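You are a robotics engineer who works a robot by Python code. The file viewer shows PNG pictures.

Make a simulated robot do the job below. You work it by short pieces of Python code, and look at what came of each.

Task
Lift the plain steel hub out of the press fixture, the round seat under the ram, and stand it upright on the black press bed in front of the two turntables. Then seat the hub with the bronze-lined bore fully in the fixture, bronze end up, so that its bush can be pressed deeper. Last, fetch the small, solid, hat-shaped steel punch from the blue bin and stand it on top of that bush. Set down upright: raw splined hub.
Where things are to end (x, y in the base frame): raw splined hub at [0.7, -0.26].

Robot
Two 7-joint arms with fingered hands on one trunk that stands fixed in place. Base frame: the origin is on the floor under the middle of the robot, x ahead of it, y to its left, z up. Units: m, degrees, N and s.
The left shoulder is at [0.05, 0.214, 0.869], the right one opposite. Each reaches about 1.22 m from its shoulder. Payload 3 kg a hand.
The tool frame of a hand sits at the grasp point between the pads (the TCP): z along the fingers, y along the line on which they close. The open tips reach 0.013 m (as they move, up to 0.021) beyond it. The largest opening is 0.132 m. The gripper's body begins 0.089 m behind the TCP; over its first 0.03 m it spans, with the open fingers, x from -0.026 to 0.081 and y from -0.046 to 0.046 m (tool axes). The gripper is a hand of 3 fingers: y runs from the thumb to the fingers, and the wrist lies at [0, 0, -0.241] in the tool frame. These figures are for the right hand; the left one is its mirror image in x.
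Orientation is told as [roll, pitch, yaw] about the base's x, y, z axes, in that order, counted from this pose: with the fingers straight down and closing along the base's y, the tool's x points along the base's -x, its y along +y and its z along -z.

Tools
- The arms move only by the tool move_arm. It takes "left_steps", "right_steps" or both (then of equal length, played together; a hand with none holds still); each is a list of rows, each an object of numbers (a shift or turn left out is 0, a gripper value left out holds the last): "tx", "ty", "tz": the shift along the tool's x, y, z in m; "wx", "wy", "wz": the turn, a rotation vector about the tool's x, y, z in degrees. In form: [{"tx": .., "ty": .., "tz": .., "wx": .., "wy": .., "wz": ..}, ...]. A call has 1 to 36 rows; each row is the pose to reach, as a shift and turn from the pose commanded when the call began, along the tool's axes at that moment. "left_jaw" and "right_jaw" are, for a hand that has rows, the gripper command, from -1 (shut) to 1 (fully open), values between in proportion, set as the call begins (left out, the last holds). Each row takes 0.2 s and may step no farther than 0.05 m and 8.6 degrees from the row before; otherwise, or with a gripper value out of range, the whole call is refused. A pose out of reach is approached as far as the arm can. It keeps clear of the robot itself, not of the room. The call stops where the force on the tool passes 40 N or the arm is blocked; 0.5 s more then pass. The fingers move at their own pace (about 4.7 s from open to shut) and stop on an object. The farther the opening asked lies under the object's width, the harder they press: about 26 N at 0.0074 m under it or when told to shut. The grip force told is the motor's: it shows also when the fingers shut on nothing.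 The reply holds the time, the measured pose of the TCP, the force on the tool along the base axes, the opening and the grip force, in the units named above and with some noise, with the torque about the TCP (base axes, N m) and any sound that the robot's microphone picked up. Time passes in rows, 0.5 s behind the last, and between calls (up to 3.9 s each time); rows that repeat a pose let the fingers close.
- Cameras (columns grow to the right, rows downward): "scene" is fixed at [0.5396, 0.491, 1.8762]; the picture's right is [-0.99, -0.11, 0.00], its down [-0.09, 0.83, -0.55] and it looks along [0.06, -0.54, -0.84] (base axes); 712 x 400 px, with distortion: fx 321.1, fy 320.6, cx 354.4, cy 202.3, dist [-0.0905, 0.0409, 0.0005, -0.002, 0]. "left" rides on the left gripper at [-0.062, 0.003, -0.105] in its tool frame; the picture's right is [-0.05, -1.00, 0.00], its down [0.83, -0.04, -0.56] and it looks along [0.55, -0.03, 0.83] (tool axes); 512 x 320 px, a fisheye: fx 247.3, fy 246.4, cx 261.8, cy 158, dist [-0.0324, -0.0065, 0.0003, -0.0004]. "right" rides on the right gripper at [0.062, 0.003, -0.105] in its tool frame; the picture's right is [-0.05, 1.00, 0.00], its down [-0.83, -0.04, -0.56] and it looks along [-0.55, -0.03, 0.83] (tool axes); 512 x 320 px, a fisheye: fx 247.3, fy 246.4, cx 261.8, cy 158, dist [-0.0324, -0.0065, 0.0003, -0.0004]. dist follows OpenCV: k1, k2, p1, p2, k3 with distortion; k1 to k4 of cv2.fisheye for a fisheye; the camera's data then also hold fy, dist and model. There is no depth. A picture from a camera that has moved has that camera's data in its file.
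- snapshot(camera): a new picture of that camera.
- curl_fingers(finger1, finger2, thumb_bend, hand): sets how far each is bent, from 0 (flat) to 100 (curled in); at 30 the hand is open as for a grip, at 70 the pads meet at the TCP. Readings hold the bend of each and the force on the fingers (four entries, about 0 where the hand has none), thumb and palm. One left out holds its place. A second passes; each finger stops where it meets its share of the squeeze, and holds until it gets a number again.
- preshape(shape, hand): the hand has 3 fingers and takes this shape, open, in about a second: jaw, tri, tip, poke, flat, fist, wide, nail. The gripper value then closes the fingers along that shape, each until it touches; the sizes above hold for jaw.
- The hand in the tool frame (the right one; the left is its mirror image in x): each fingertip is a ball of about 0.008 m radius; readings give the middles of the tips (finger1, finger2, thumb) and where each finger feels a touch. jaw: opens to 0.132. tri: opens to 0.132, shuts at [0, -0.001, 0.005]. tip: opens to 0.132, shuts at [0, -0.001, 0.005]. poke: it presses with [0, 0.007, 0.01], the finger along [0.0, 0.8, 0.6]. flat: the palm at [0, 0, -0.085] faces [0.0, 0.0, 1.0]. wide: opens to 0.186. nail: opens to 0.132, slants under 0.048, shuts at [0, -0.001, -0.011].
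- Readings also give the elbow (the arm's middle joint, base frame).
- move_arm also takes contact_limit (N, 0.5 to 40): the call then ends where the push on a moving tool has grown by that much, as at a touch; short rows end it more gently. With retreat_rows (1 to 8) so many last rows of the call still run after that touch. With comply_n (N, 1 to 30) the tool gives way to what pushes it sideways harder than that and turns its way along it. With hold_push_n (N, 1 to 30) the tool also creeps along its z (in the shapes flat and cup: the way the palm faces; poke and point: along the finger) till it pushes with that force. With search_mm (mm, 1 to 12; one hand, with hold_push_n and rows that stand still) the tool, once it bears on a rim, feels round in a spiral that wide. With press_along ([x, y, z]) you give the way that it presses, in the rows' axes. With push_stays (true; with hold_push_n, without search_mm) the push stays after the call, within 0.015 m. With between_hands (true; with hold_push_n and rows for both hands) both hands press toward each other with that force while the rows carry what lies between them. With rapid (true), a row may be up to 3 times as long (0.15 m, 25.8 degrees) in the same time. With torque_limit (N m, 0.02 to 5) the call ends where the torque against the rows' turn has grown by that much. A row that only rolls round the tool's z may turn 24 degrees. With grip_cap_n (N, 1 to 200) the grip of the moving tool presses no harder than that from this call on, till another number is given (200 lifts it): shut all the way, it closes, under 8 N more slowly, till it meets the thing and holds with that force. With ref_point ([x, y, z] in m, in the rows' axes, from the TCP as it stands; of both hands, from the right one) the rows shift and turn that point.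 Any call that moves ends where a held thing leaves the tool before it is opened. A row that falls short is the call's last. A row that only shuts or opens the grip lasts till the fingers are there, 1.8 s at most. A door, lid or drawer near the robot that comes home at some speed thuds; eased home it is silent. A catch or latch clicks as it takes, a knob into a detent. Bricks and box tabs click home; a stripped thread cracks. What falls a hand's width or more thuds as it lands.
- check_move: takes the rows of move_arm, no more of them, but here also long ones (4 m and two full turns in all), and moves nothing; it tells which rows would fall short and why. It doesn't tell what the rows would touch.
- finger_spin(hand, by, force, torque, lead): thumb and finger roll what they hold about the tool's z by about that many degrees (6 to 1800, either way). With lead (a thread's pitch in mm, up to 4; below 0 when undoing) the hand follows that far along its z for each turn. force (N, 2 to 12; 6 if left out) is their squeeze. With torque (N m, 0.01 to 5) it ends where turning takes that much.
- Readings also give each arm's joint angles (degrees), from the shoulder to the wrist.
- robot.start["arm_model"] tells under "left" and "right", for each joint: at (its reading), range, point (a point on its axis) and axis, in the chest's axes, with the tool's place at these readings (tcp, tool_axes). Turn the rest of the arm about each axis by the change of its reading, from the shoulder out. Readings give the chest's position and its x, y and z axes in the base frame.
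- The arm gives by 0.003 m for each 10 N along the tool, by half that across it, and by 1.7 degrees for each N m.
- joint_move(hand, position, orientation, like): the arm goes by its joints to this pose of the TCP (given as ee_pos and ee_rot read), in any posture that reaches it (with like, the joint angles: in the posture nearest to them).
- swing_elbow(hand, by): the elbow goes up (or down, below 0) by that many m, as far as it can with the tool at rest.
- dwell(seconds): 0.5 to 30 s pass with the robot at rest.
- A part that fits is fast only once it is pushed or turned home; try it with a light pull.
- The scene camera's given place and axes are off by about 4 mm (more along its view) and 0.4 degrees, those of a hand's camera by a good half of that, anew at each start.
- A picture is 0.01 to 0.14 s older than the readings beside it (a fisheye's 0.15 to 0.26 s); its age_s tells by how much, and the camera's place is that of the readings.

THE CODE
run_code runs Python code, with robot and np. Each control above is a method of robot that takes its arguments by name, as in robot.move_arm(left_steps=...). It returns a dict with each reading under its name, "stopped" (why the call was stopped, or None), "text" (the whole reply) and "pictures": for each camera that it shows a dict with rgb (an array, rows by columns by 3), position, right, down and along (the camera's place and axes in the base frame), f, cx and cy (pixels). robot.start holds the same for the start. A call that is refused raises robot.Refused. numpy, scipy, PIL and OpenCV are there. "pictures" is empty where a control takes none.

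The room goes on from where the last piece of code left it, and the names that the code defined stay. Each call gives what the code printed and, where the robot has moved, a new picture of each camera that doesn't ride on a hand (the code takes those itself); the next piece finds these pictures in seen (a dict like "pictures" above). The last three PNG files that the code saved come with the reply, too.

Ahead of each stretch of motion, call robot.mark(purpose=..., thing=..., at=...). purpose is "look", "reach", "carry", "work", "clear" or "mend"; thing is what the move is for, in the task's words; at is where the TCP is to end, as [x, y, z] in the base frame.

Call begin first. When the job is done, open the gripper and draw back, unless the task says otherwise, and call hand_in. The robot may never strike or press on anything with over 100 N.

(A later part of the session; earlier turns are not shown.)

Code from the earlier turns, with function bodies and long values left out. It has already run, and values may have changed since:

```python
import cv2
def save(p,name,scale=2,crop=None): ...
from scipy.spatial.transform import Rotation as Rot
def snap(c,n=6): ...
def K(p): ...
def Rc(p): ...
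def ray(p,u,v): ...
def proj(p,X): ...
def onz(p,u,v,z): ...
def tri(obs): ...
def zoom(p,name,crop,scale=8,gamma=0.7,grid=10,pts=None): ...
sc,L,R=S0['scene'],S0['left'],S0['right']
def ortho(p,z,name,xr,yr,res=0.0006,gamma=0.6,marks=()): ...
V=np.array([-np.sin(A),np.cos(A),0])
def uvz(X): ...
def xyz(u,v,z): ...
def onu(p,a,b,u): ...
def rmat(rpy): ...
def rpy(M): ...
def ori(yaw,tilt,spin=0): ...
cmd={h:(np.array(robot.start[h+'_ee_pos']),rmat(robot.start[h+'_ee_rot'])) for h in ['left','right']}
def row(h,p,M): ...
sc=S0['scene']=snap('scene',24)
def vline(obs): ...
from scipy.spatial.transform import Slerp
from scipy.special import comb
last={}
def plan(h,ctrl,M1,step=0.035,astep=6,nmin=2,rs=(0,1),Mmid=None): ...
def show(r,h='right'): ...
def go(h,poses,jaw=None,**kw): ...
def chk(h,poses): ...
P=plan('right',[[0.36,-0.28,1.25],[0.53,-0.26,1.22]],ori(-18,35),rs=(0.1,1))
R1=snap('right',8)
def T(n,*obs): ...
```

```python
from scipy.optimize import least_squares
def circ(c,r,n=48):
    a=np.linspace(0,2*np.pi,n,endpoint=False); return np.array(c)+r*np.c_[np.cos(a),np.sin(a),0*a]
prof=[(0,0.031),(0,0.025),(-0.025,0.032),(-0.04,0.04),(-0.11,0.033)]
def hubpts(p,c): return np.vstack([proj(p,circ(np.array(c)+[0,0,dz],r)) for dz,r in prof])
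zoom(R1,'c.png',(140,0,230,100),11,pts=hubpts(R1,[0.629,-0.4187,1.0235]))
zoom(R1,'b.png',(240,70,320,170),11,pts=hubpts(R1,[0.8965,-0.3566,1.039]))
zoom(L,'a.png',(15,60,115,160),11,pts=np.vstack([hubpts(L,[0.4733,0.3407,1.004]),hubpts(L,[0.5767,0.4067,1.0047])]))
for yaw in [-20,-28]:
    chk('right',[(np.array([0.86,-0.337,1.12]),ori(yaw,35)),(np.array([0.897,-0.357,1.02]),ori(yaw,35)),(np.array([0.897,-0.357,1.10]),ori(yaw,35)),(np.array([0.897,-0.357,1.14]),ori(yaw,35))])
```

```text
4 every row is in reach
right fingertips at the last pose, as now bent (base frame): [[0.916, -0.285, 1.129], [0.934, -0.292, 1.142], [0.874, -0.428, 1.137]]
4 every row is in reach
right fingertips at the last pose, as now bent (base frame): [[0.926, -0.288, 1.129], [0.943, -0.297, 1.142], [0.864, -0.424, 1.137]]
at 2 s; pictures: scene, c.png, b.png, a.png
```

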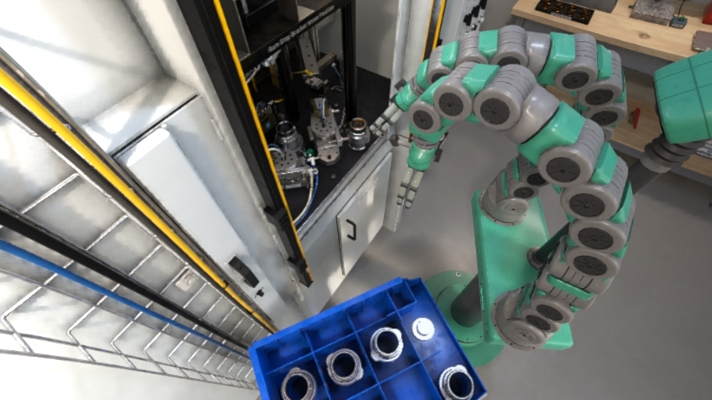

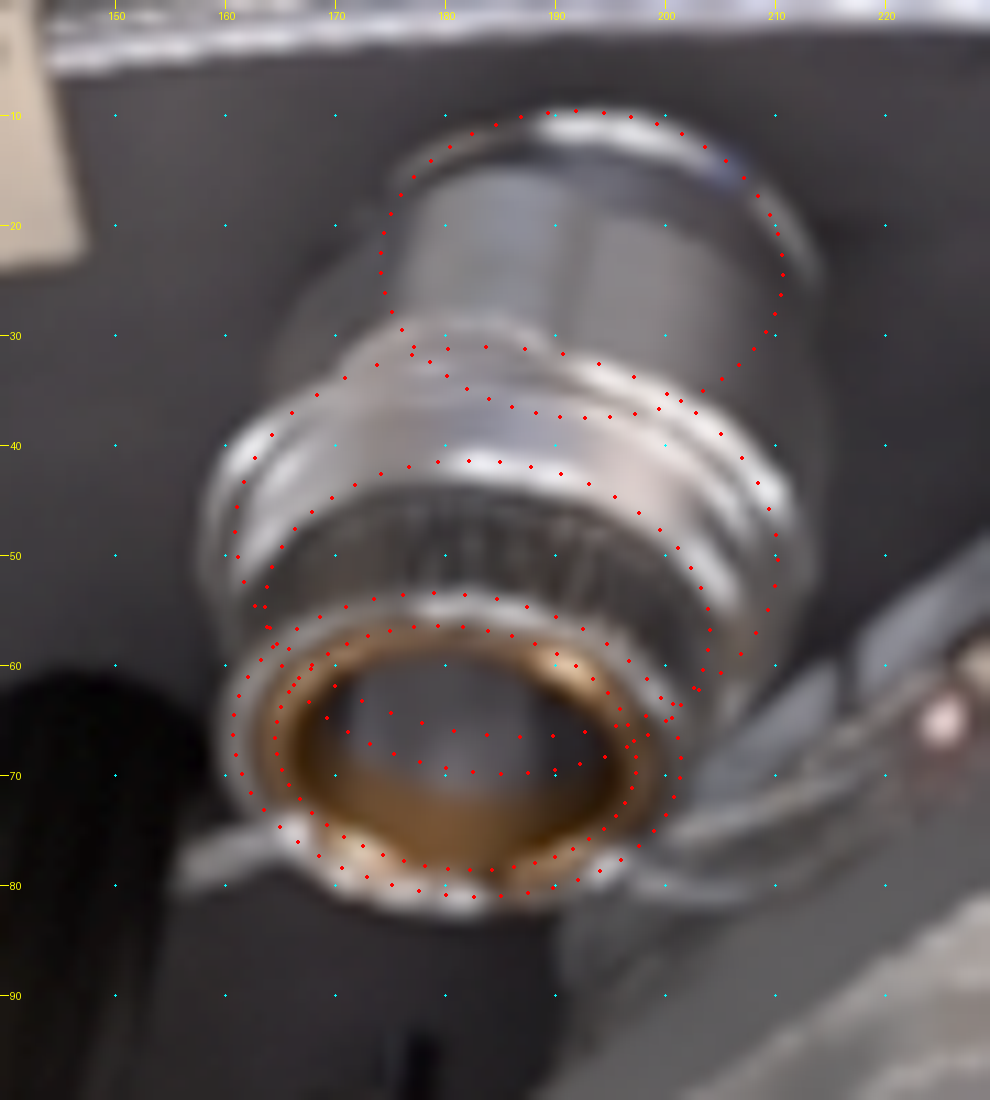

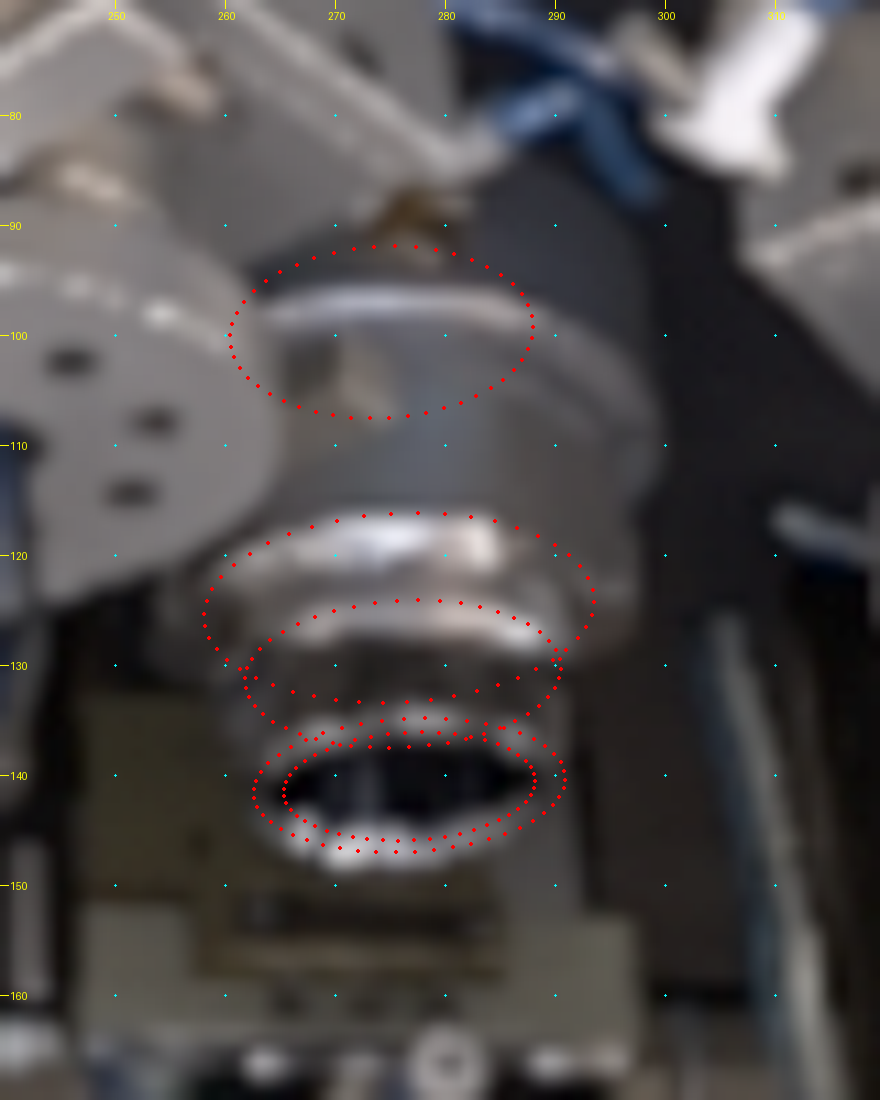

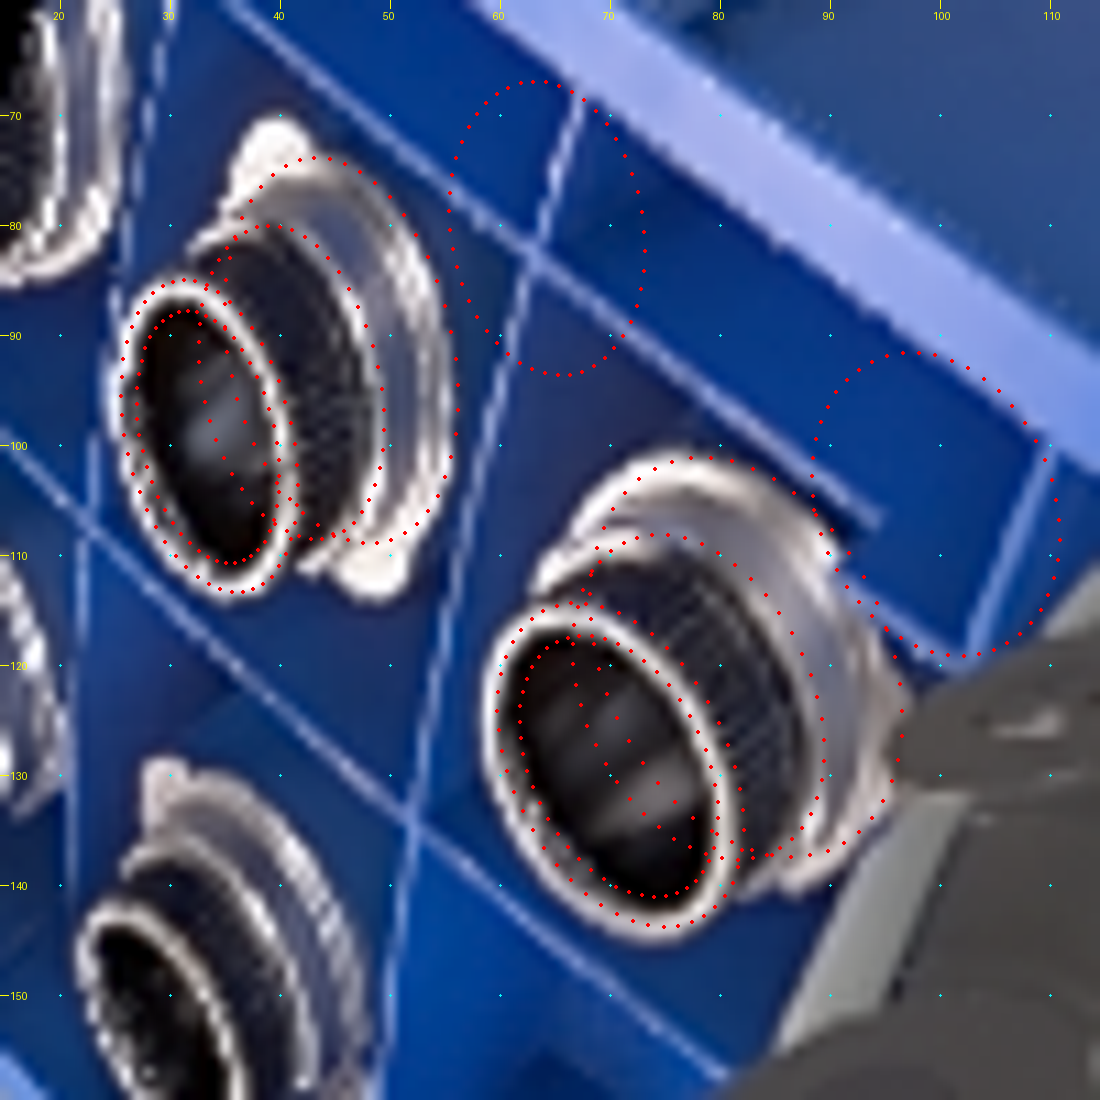

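```python
MG=ori(-28,35)
P=plan('right',[xyz(0.80,0.108,1.21),xyz(0.90,0.108,1.115)],MG)
r=go('right',P,jaw=0.55)
R2=snap('right',8)
zoom(R2,'a.png',(0,0,512,320),3,grid=20)
zoom(R2,'b.png',(180,0,330,150),8,pts=hubpts(R2,[0.8965,-0.3566,1.039]))
```

```text
t 5.6 stopped: None
{'ee_pos': [0.8448, -0.3266, 1.1155], 'ee_rot': [-0.3, -35.1, -27.6], 'force': [0.5, -0.4, 0.6], 'wrist_torque': [0.03, -0.01, -0.02], 'opening': 0.1001, 'grasp_force': 0.0, 'shape': 'jaw', 'bend': [39.0, 39.0, 40.0], 'finger forces': [0.0, 0.0, 0.1, 0.1, 0.0, 0.0], 'fingertips': [[0.012, 0.0597, 0.005], [-0.0121, 0.0595, 0.0049], [0.0001, -0.0599, 0.0036]], 'joint angles': [17.0, 13.6, -9.5, 10.5, -1.4, 21.4, -62.3], 'elbow': [0.4536, -0.2291, 1.3608], "joints allow a turn about the tool's z of": [230.0, -110.0]}
  > right joints allow a turn about the tool's z of: [230.0, -110.0]
at 6 s; pictures: scene, a.png, b.png
```

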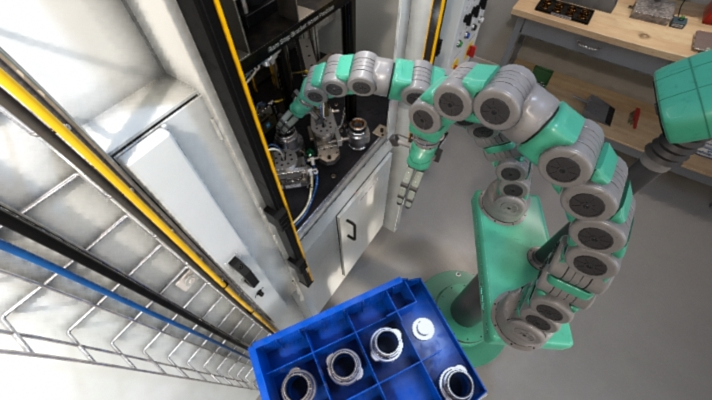

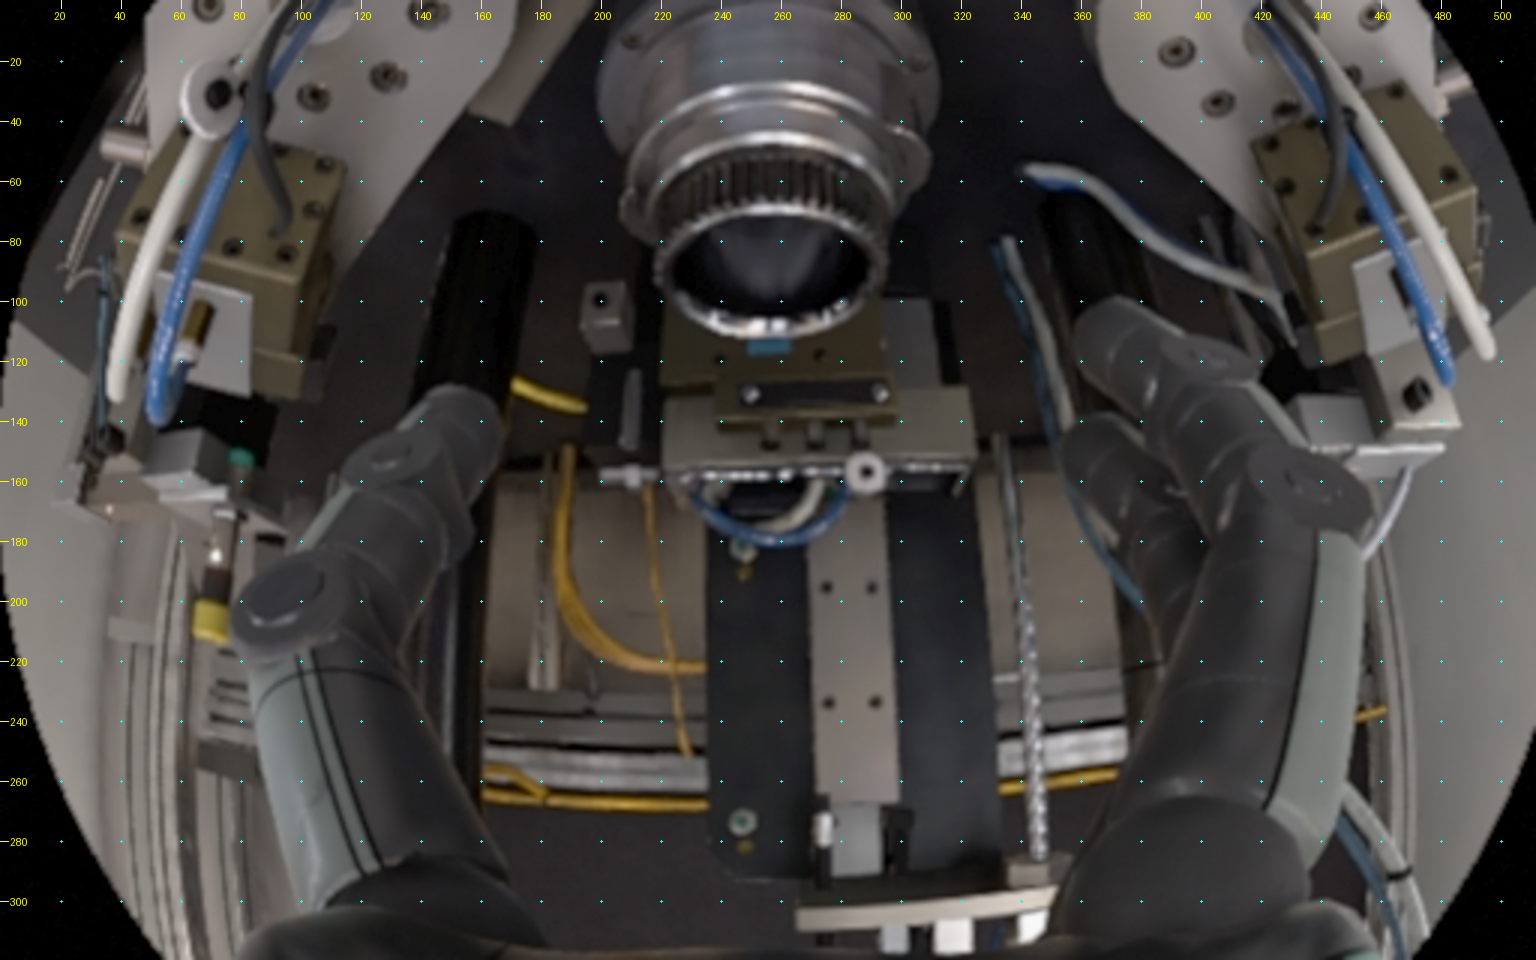

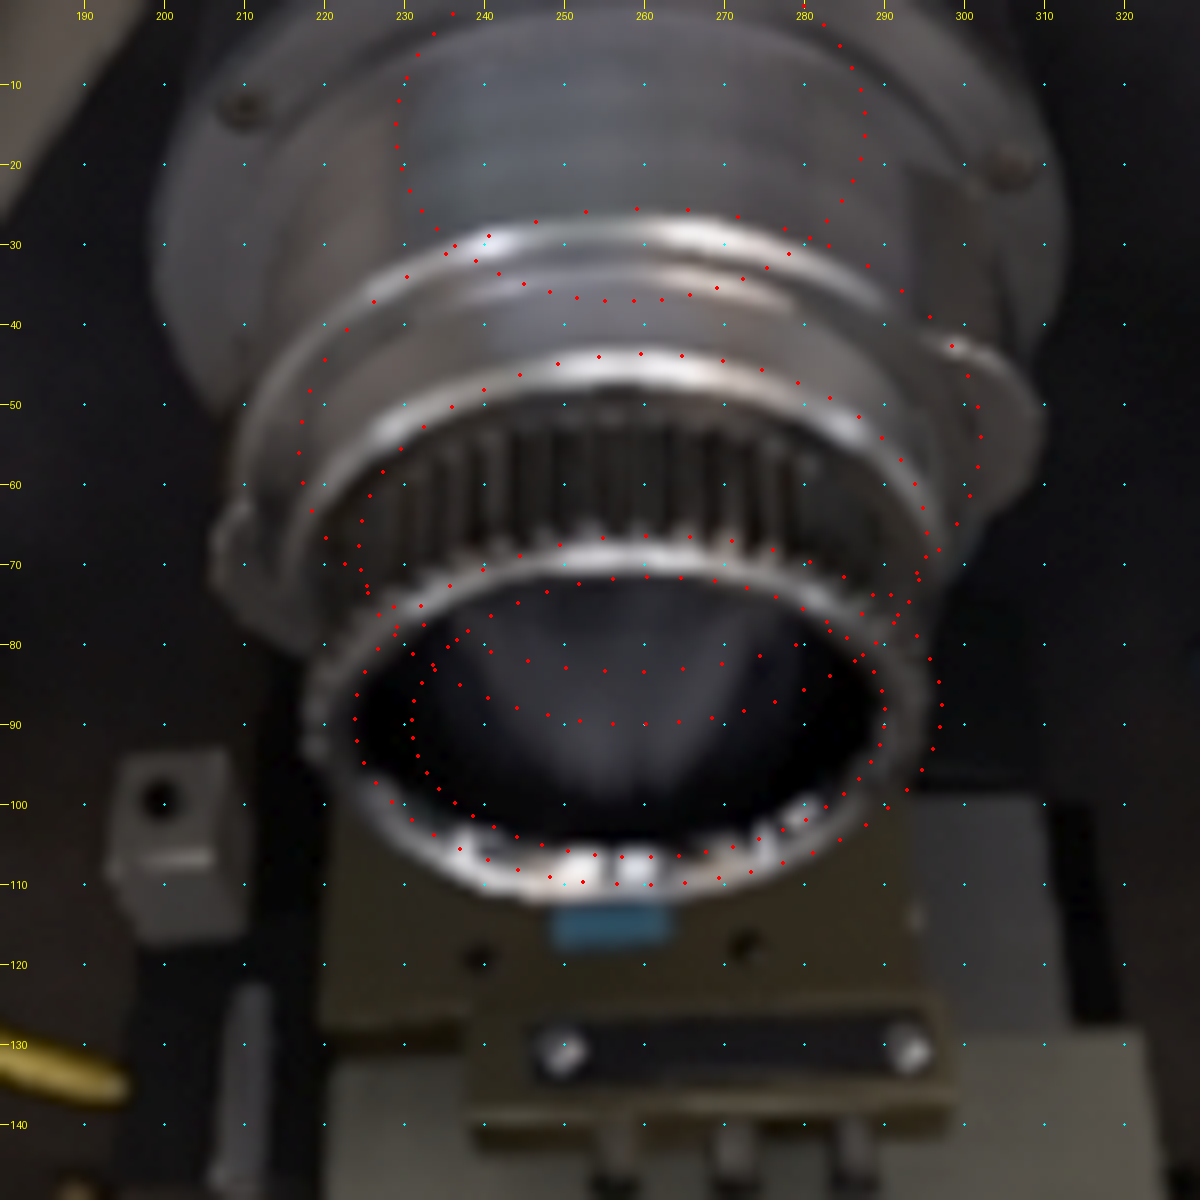

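```python
def fitcirc(obs,c0,r0,fixr=None,fixz=None):
    def res(x):
        c=x[:3].copy(); r=x[3]; o=[]
        for p,pts in obs:
            q=proj(p,circ(c,r,720))
            for a in pts:
                i=np.argmin(np.linalg.norm(q-a,axis=1)); t=q[(i+1)%720]-q[i-1]; t/=np.linalg.norm(t); d=a-q[i]; o.append(t[0]*d[1]-t[1]*d[0])
        if fixr: o.append((r-fixr)*1e5)
        if fixz: o.append((c[2]-fixz)*1e5)
        return o
    s=least_squares(res,np.r_[c0,r0],x_scale=0.001,diff_step=1e-5); print('centre',s.x[:3],'uvz',uvz(s.x[:3]),'r %.4f'%s.x[3],'rms %.2f'%np.sqrt(np.mean(s.fun**2))); return s.x
o2=np.array([(217.5,88),(295.8,88),(256,112),(256,66.8),(231,72.7),(283,73),(230,105.5),(283,104.5)])
o1=np.array([(262,141),(290.3,141),(275.5,148),(277,133.7)])
fitcirc([(R2,o2),(R1,o1)],[0.8965,-0.3566,1.039],0.032)
def tipspts(p,r,h='right'):
    M=rmat(r[h+'_ee_rot']);o=[]
    for t in r[h+'_fingertips']:
        c=np.array(r[h+'_ee_pos'])+M@t; d=c-p['position']; d/=np.linalg.norm(d); a=np.cross(d,[0,0,1]);a/=np.linalg.norm(a);b=np.cross(d,a)
        o+= [c+0.008*(np.cos(x)*a+np.sin(x)*b) for x in np.linspace(0,6.28,30)]
    return proj(p,o)
M=rmat(r['right_ee_rot']); print(M.T@(R2['position']-r['right_ee_pos']),M.T@Rc(R2))
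zoom(R2,'a.png',(110,85,420,185),5,pts=tipspts(R2,r))
T('stop bracket',(R1,269,236.5),(R2,265,305))
T('ring',(R1,280.3,166.3),(R2,288,156.5))
T('hole',(R1,270.3,204.6),(R2,275.3,233.3))
T('white',(R1,240.5,164),(R2,209,157.5),(sc,270,102.5))
```

```text
centre [ 0.8927 -0.3583  1.0418] uvz [0.9564 0.1027 1.0418] r 0.0319 rms 0.69
[ 0.0602  0.0022 -0.1035] [[-0.0523 -0.8309 -0.5539]
 [ 0.9986 -0.0438 -0.0286]
 [-0.0005 -0.5546  0.8322]]
stop bracket [ 1.0029 -0.4182  1.2355] uvz [1.0818 0.1016 1.2355] [[-0.3, -0.2], [0.7, 0.4]]
ring [ 0.995  -0.3784  1.0619] uvz [1.0562 0.133  1.0619] [[0.0, -0.0], [-0.0, 0.1]]
hole [ 1.0548 -0.4287  1.145 ] uvz [1.1326 0.1166 1.145 ] [[-0.2, -0.3], [0.4, 0.5]]
white [ 0.983  -0.4843  1.0426] uvz [1.0954 0.0339 1.0426] [[-0.3, -0.4], [2.9, -0.7], [0.4, -0.8]]
at 6 s; pictures: a.png
```

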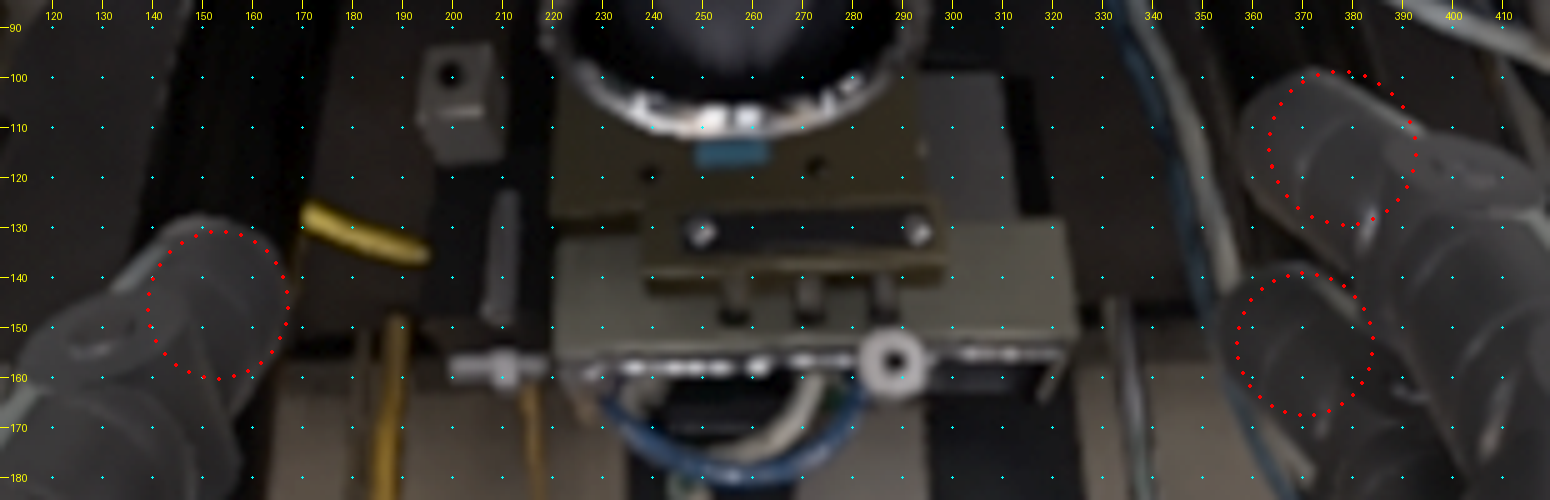

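```python
for n,v,rr in [('top',66.8,0.032),('spline end',52,0.032),('collar top',45.5,0.0355),('collar bot',35,0.036),('body top',28.5,0.041),('body bot',2,0.041)]:
    print(n,uvz(onu(R2,256,v,0.9564-rr)))
fitcirc([(R2,np.array([(215,69),(297.5,67),(256,43.3),(228,51),(286,51)]))],[0.8927,-0.3583,1.017],0.036,fixz=1.018)
fitcirc([(R2,np.array([(198.5,30),(313,28),(205,9),(305,8),(205,49),(309,43),(216,0),(297,0)]))],[0.8927,-0.3583,0.955],0.06,fixz=0.955)
```

```text
top [0.9244 0.1041 1.0425]
spline end [0.9244 0.1043 1.0265]
collar top [0.9209 0.1045 1.0226]
collar bot [0.9204 0.1047 1.01  ]
body top [0.9154 0.105  1.0075]
body bot [0.9154 0.1054 0.9651]
centre [ 0.8955 -0.3598  1.018 ] uvz [0.9596 0.1027 1.018 ] r 0.0371 rms 0.06
centre [ 0.8998 -0.3625  0.955 ] uvz [0.9646 0.1024 0.955 ] r 0.0613 rms 0.36
at 6 s; pictures: none, as the robot has not moved
```

```python
for tilt in [26,28,30,32]:
  for yaw in [-24,-28]:
    M=ori(yaw,tilt);print(tilt,yaw,end=' ')
    print(robot.check_move(right_steps=[row('right',xyz(0.955,0.104,z),M) for z in [1.035,1.07,1.10,1.12]]+[row('right',xyz(0.92,0.11,1.15),M)])['text'].split('\n')[0])
print(proj(sc,[cmd['right'][0]-d*MG[:,2] for d in [0,0.09,0.18,0.241]]))
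zoom(snap('scene',4),'a.png',(240,0,440,180),6,pts=proj(sc,[cmd['right'][0]-d*MG[:,2] for d in [0,0.09,0.18,0.241]]+[r['right_elbow']]))
```

```text
26 -24 right hand would fall short: row 3, 4 (row 3: the arm can't take that pose from this posture; short by 0.004 m and 0.0 degrees; another posture of the arm reaches the last pose)
26 -28 right hand would fall short: row 3, 4, 5 (row 3: the arm can't take that pose from this posture; short by 0.011 m and 0.0 degrees; no clear posture reaches the last pose from here; it does with the tool turned by [12.0, -6.0, 7.0] degrees about the base axes)
28 -24 every row is in reach
28 -28 right hand would fall short: row 4 (row 4: the arm can't take that pose from this posture; short by 0.009 m and 0.0 degrees; another posture of the arm reaches the last pose)
30 -24 every row is in reach
30 -28 every row is in reach
32 -24 every row is in reach
32 -28 every row is in reach
[[292.7926 117.1525]
 [301.4229 105.881 ]
 [311.4644  92.8288]
 [319.2503  82.7526]]
at 6 s; pictures: scene, a.png
```

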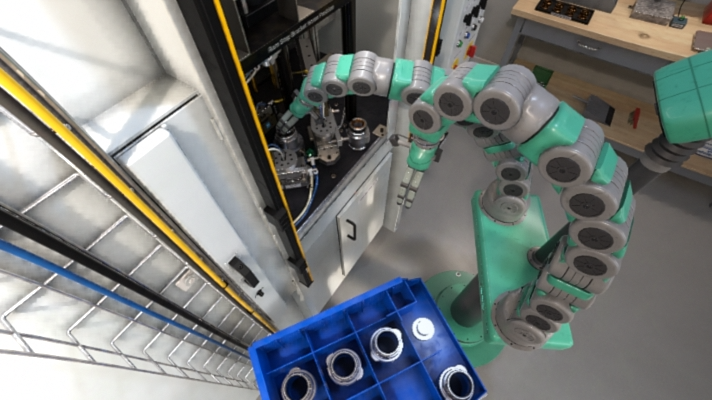

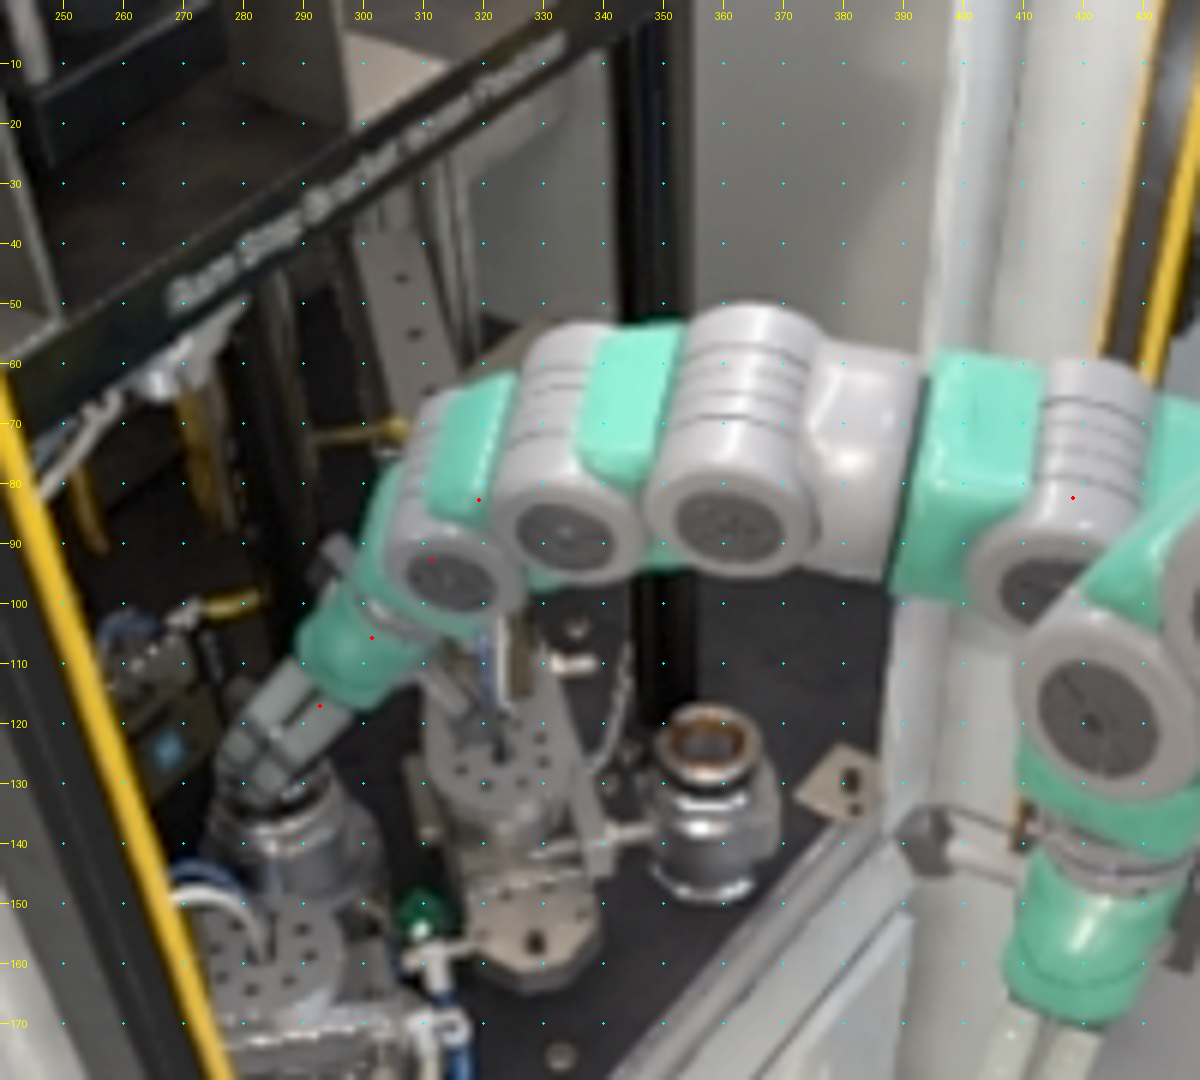

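```python
MG=ori(-26,30)
hubF=xyz(0.9575,0.1043,1.041)
G1=hubF+[0,0,-0.0095]-0.0045*MG[:,2]; print(G1)
P=plan('right',[G1+xyz(-0.02,0,0.05),G1],MG,step=0.025)
r=go('right',P,jaw=0.3)
R3=snap('right',8)
zoom(R3,'a.png',(0,0,512,320),3,grid=20,pts=np.vstack([proj(R3,circ(hubF-0.0016*V,0.032)),tipspts(R3,r)]))
zoom(R3,'b.png',(150,40,390,200),6)
```

```text
[ 0.8924 -0.3564  1.0354]
t 7.4 stopped: None
{'ee_pos': [0.8926, -0.356, 1.0346], 'ee_rot': [-0.1, -30.3, -25.9], 'force': [-1.4, -0.6, -0.1], 'wrist_torque': [-0.03, 0.02, 0.0], 'opening': 0.0846, 'grasp_force': 0.0, 'shape': 'jaw', 'bend': [44.0, 44.0, 44.0], 'finger forces': [0.0, 0.0, 0.0, 0.0, 0.0, 0.0], 'fingertips': [[0.0117, 0.0507, 0.005], [-0.0117, 0.0511, 0.0047], [-0.0003, -0.052, 0.0039]], 'joint angles': [18.2, 18.5, -8.1, 6.4, -2.8, 23.2, -66.1], 'elbow': [0.5147, -0.2671, 1.2918], "joints allow a turn about the tool's z of": [240.0, -110.0]}
  > right joints allow a turn about the tool's z of: [240.0, -110.0]
at 7 s; pictures: scene, a.png, b.png
```

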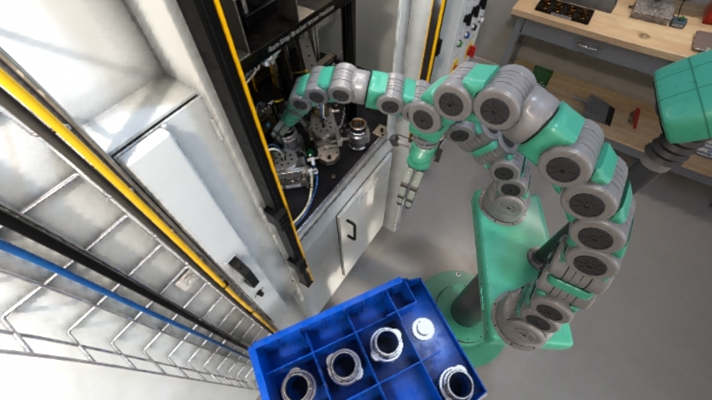

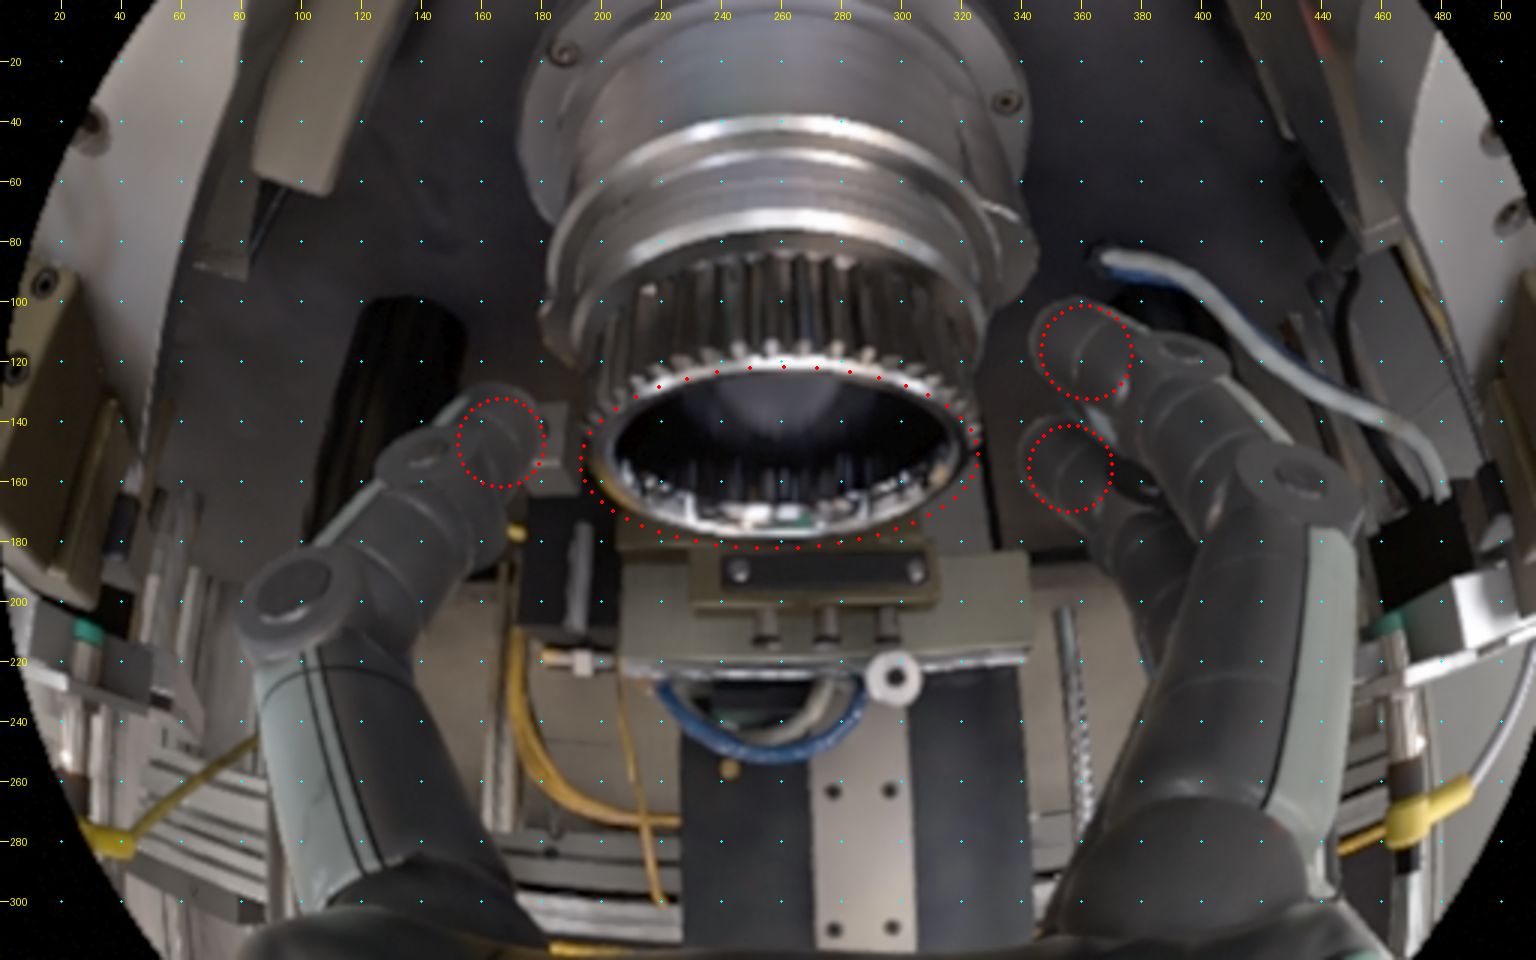

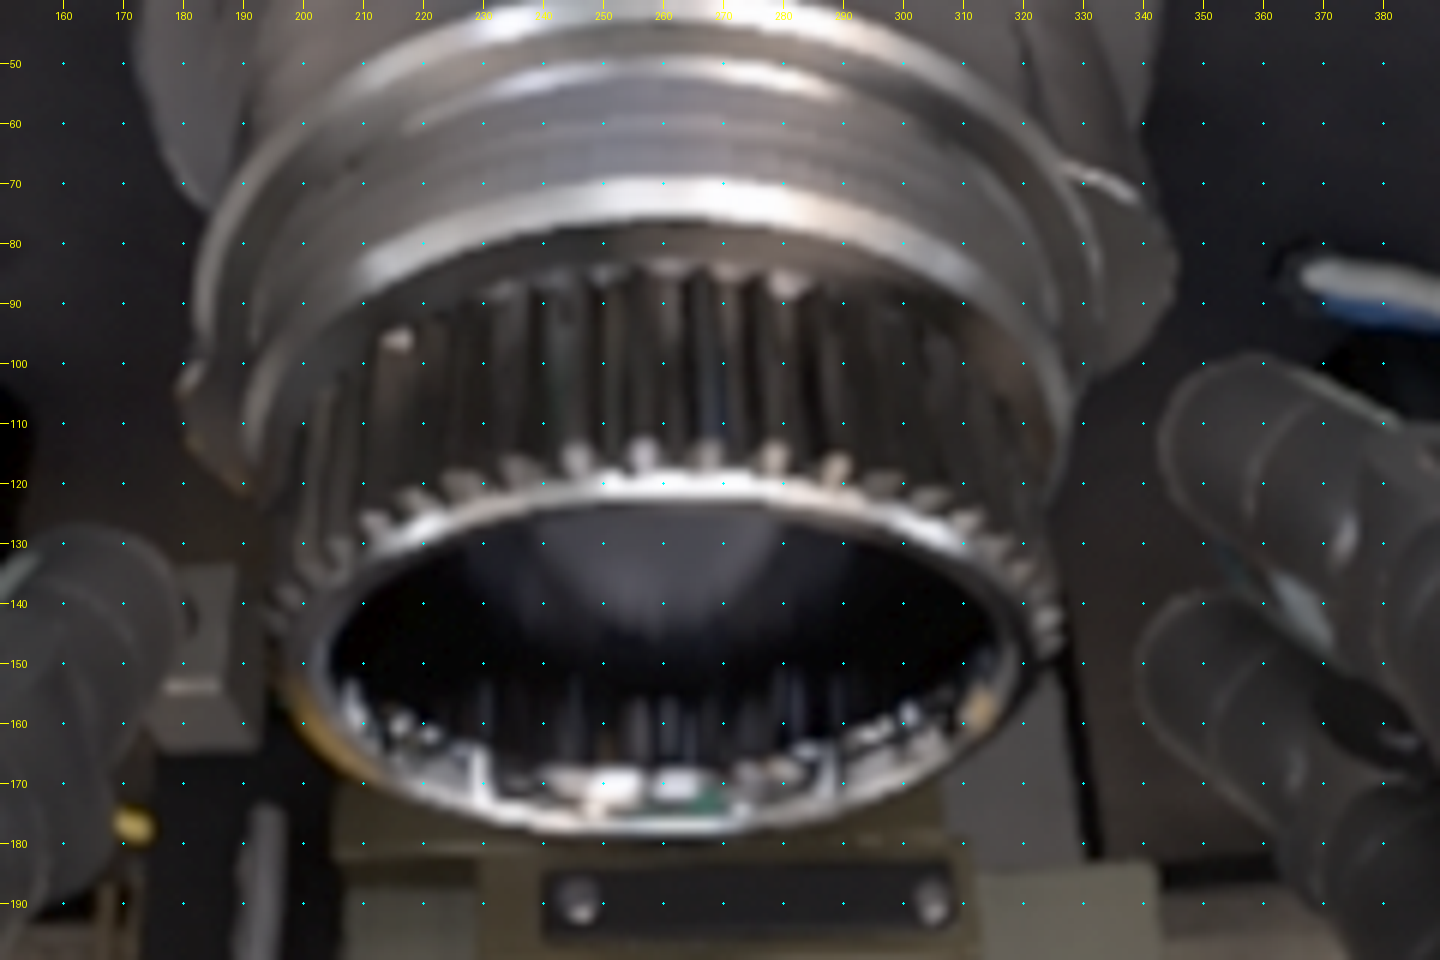

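```python
i2=np.array([(223.3,89),(289.8,88),(256,71.2),(235,76),(278,76.3)])
i3=np.array([(204,150),(316.5,147),(262,123),(225,129.5),(300,129.5)])
fitcirc([(R2,i2),(R3,i3)],hubF,0.028)
t3=np.array([(193.5,144),(326.5,146),(257,112.5),(279,113),(212,125),(311,123.5)])
t2=np.array([(217.5,88),(295.8,88),(253,65.3),(271,66.2),(235,69.2)])
fitcirc([(R2,t2),(R3,t3)],hubF,0.032)
e3=np.array([(258,179),(262,117.5),(220,173.3),(300,171),(222,124.5),(302,124.5)])
e2=np.array([(256,112),(256,66.8),(231,72.7),(283,73),(230,105.5),(283,104.5)])
fitcirc([(R2,e2),(R3,e3)],hubF,0.032)
a=T('s1',(R2,210,13),(R3,187,16.5));b=T('s2',(R2,305.5,20.7),(R3,334.5,33))
T('ring',(R1,280.3,166.3),(R2,288,156.5),(R3,297.5,225))
T('sc1',(R2,249.5,131),(R3,246,190));T('sc2',(R2,293,130.7),(R3,305,189.7))
T('hole',(R1,270.3,204.6),(R2,275.3,233.3),(R3,277.3,309.3))
M=rmat(r['right_ee_rot']); print([uvz(np.array(r['right_ee_pos'])+M@t) for t in r['right_fingertips']])
print(MG.T@(R3['position']-G1),MG.T@Rc(R3))
```

```text
centre [ 0.9101 -0.3675  1.0289] uvz [0.9761 0.1028 1.0289] r 0.0319 rms 0.93
centre [ 0.9044 -0.3642  1.0309] uvz [0.9695 0.103  1.0309] r 0.0359 rms 0.90
centre [ 0.9008 -0.3629  1.0347] uvz [0.9658 0.1025 1.0347] r 0.0337 rms 0.51
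s1 [ 0.8404 -0.3742  0.9727] uvz [0.9177 0.0642 0.9727] [[0.7, -0.8], [-1.1, 1.3]]
s2 [ 0.8991 -0.3061  0.9653] uvz [0.9376 0.1518 0.9653] [[-0.5, -1.2], [0.7, 2.0]]
ring [ 1.014  -0.3853  1.0537] uvz [1.0762 0.1359 1.0537] [[-0.6, -0.4], [0.9, -0.1], [0.6, 1.1]]
sc1 [ 0.9893 -0.4268  1.0172] uvz [1.0739 0.0876 1.0172] [[0.3, -0.0], [-0.4, 0.0]]
sc2 [ 1.0152 -0.3767  1.0192] uvz [1.0732 0.144  1.0192] [[0.5, -0.2], [-0.6, 0.3]]
hole [ 1.0627 -0.4321  1.1436] uvz [1.1412 0.1174 1.1436] [[-0.5, -0.2], [0.8, -0.1], [0.2, 0.5]]
[array([0.9459, 0.1551, 1.0243]), array([0.9659, 0.1562, 1.0364]), array([0.9593, 0.0528, 1.0315])]
[ 0.0625  0.0032 -0.1027] [[-0.0513 -0.8285 -0.5576]
 [ 0.9987 -0.041  -0.0306]
 [ 0.0025 -0.5585  0.8295]]
at 7 s; pictures: none, as the robot has not moved
```

```python
rr=robot.snapshot(camera='right'); print(rr['text'])
for i in range(4):
    q=robot.snapshot(camera='right')['pictures']['right']; print(q['position'],q['along'],q['age_s'])
R3b=snap('right',8)
print(R3['position'],R3b['position'],R3['along'],R3b['along'])
print(MG.T@(R3b['position']-G1),MG.T@Rc(R3b))
g=lambda p:cv2.cvtColor(p['rgb'],cv2.COLOR_RGB2GRAY)
pts=np.float32([[187,16.5],[334.5,33],[297.5,225],[246,190],[257,115],[277.3,263]])
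def track(a,b,pts): return cv2.calcOpticalFlowPyrLK(g(a),g(b),np.float32(pts),None)[0]
print(track(R3,R3b,pts)-pts)
```

```text
taken
[ 0.799  -0.3073  1.0931] [ 0.7934 -0.421  -0.4396] 0.227
[ 0.799  -0.3073  1.0931] [ 0.7934 -0.421  -0.4396] 0.227
[ 0.799  -0.3073  1.0931] [ 0.7934 -0.421  -0.4396] 0.227
[ 0.799  -0.3073  1.0931] [ 0.7934 -0.421  -0.4396] 0.227
[ 0.799  -0.3073  1.0931] [ 0.799  -0.3073  1.0931] [ 0.7934 -0.421  -0.4396] [ 0.7934 -0.421  -0.4396]
[ 0.0625  0.0032 -0.1027] [[-0.0513 -0.8285 -0.5576]
 [ 0.9987 -0.041  -0.0306]
 [ 0.0025 -0.5585  0.8295]]
[[ 0.0775  0.0252]
 [-0.0676 -0.0538]
 [ 0.0005  0.0046]
 [-0.0168  0.026 ]
 [ 0.0226  0.0008]
 [ 0.0562  0.0471]]
at 7 s; pictures: none, as the robot has not moved
```

```python
r=robot.dwell(seconds=0.5); show(r)
R3c=snap('right',6)
print(MG.T@(R3c['position']-G1),MG.T@Rc(R3c))
print(track(R3,R3c,pts)-pts)
```

```text
t 7.9 stopped: None
{'ee_pos': [0.8925, -0.356, 1.0346], 'ee_rot': [-0.1, -30.3, -25.9], 'force': [0.5, -0.2, 0.2], 'mean force': [0.02, 0.14, -0.03], 'wrist_torque': [0.02, 0.02, -0.02], 'opening': 0.0846, 'grasp_force': 0.0, 'shape': 'jaw', 'bend': [44.0, 44.0, 44.0], 'finger forces': [0.0, 0.0, 0.1, 0.0, 0.0, 0.0], 'fingertips': [[0.0117, 0.0507, 0.005], [-0.0117, 0.0511, 0.0047], [-0.0003, -0.052, 0.0039]], 'joint angles': [18.2, 18.5, -8.1, 6.4, -2.8, 23.2, -66.1], 'elbow': [0.5142, -0.2709, 1.2913]}
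[ 0.0625  0.0033 -0.1028] [[-0.0512 -0.8284 -0.5577]
 [ 0.9986 -0.0412 -0.0305]
 [ 0.0023 -0.5585  0.8295]]
[[0.4709 0.3907]
 [1.0185 0.7031]
 [0.6189 0.7796]
 [0.1283 0.9075]
 [1.5574 1.5332]
 [0.3708 0.5584]]
at 8 s; pictures: scene
```

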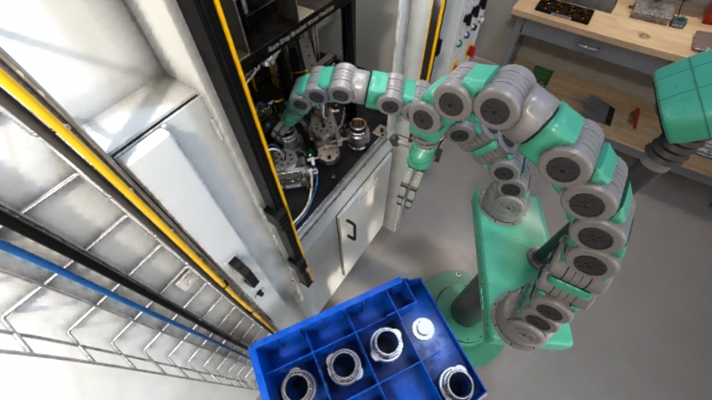

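```python
def edgefit(p,c,r,sign=1,w=4,angs=None,n=40):
    G=g(p).astype(np.float32); G=np.sqrt(G)
    q=proj(p,circ(c,r,n)); q2=proj(p,circ(c,r*1.05,n)); out=[]
    for i in range(n):
        t=q[(i+1)%n]-q[i-1]; nn=np.array([t[1],-t[0]]);nn/=np.linalg.norm(nn)
        if nn@(q2[i]-q[i])<0: nn=-nn
        s=np.arange(-w,w,0.1); xy=(q[i]+s[:,None]*nn).astype(np.float32)
        v=cv2.remap(G,xy[:,0][None],xy[:,1][None],cv2.INTER_CUBIC)[0]**2; d=sign*(v[10:]-v[:-10]); out.append(xy[np.argmax(d)+5])
    return np.array(out)
for c in [[0.4733,0.3407,1.004],[0.5767,0.4067,1.0047]]:
    fitcirc([(sc,edgefit(sc,c,0.027,1,2.5)),(L,edgefit(L,c,0.027,1,2.5))],c,0.027)
    fitcirc([(sc,edgefit(sc,c,0.033,-1,2)),(L,edgefit(L,c,0.033,-1,2))],c,0.033)
for rr_ in [0.028,0.029,0.030]:
    print(rr_);fitcirc([(R2,i2)],hubF,rr_,fixr=rr_);fitcirc([(R3c,i3+[1.2,1.3])],hubF,rr_,fixr=rr_)
for rr_ in [0.031,0.032,0.033]:
    print(rr_);fitcirc([(R2,e2)],hubF,rr_,fixr=rr_);fitcirc([(R3c,e3+[1.2,1.3])],hubF,rr_,fixr=rr_)
for u in [0.955,0.96,0.965]: print(uvz(onu(R1,276,141,u)),uvz(onu(sc,284.5,127.3,u)))
```

```text
centre [0.4731 0.3413 1.007 ] uvz [0.2575 0.5235 1.007 ] r 0.0277 rms 0.37
centre [0.473  0.3395 1.0086] uvz [0.2583 0.5219 1.0086] r 0.0326 rms 0.60
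centre [0.5763 0.407  1.006 ] uvz [0.3177 0.6299 1.006 ] r 0.0276 rms 0.36
centre [0.5764 0.4067 1.0067] uvz [0.318  0.6297 1.0067] r 0.0326 rms 0.72
0.028
centre [ 0.8938 -0.3592  1.0422] uvz [0.9578 0.1025 1.0422] r 0.0280 rms 0.24
centre [ 0.8962 -0.3588  1.0379] uvz [0.9598 0.1039 1.0379] r 0.0280 rms 0.11
0.029
centre [ 0.899  -0.3622  1.0378] uvz [0.9638 0.1022 1.0378] r 0.0290 rms 0.24
centre [ 0.8997 -0.3607  1.036 ] uvz [0.9637 0.1039 1.036 ] r 0.0290 rms 0.11
0.03
centre [ 0.9041 -0.3653  1.0334] uvz [0.9698 0.1019 1.0334] r 0.0300 rms 0.24
centre [ 0.9032 -0.3625  1.034 ] uvz [0.9677 0.1039 1.034 ] r 0.0300 rms 0.11
0.031
centre [ 0.8906 -0.3574  1.0434] uvz [0.9542 0.1025 1.0434] r 0.0310 rms 0.24
centre [ 0.8919 -0.357   1.0409] uvz [0.9551 0.1035 1.0409] r 0.0310 rms 0.26
0.032
centre [ 0.8952 -0.3601  1.0395] uvz [0.9594 0.1023 1.0395] r 0.0320 rms 0.24
centre [ 0.8949 -0.3586  1.0392] uvz [0.9585 0.1035 1.0392] r 0.0320 rms 0.26
0.033
centre [ 0.8997 -0.3628  1.0355] uvz [0.9647 0.1021 1.0355] r 0.0330 rms 0.24
centre [ 0.8979 -0.3602  1.0375] uvz [0.9619 0.1035 1.0375] r 0.0330 rms 0.26
[0.955  0.1036 1.0405] [0.955  0.1093 1.039 ]
[0.96   0.1046 1.0381] [0.96   0.1053 1.0331]
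[0.965  0.1057 1.0357] [0.965  0.1012 1.0272]
at 8 s; pictures: none, as the robot has not moved
```

```python
G1=G1+xyz(0.002,0.0007,-0.002)
r=go('right',[(G1,MG)]*4,jaw=-1)
R4=snap('right',6)
zoom(R4,'a.png',(130,0,400,220),5)
print(track(R3c,R4,pts)-pts)
```

```text
t 9.2 stopped: None
{'ee_pos': [0.8949, -0.3569, 1.0327], 'ee_rot': [-0.1, -30.3, -25.9], 'force': [-0.1, 1.7, -0.6], 'mean force': [0.1, 0.5, -0.13], 'wrist_torque': [0.03, -0.01, 0.02], 'opening': 0.0646, 'grasp_force': 8.0, 'shape': 'jaw', 'bend': [50.0, 52.0, 50.0], 'finger forces': [0.8, 1.5, 0.1, 0.0, 1.4, 0.0], 'fingertips': [[0.0125, 0.0421, 0.0043], [-0.0127, 0.0376, 0.0052], [-0.0005, -0.0409, 0.0036]], 'touch': [[0.0105, 0.0365, 0.0071], [-0.0099, 0.0309, 0.0042], [0.0005, -0.0337, 0.0037]], 'joint angles': [22.3, 18.9, -10.6, 5.6, -0.7, 23.8, -65.4], 'elbow': [0.5164, -0.2711, 1.2841], "joints allow a turn about the tool's z of": [240.0, -110.0]}
  > right joints allow a turn about the tool's z of: [240.0, -110.0]
[[-3.5009 -0.1797]
 [-0.7754 -0.0618]
 [-1.0611  1.4646]
 [-1.2849  2.0889]
 [-3.6131  1.5886]
 [-1.1057  1.3077]]
at 9 s; pictures: scene, a.png
```

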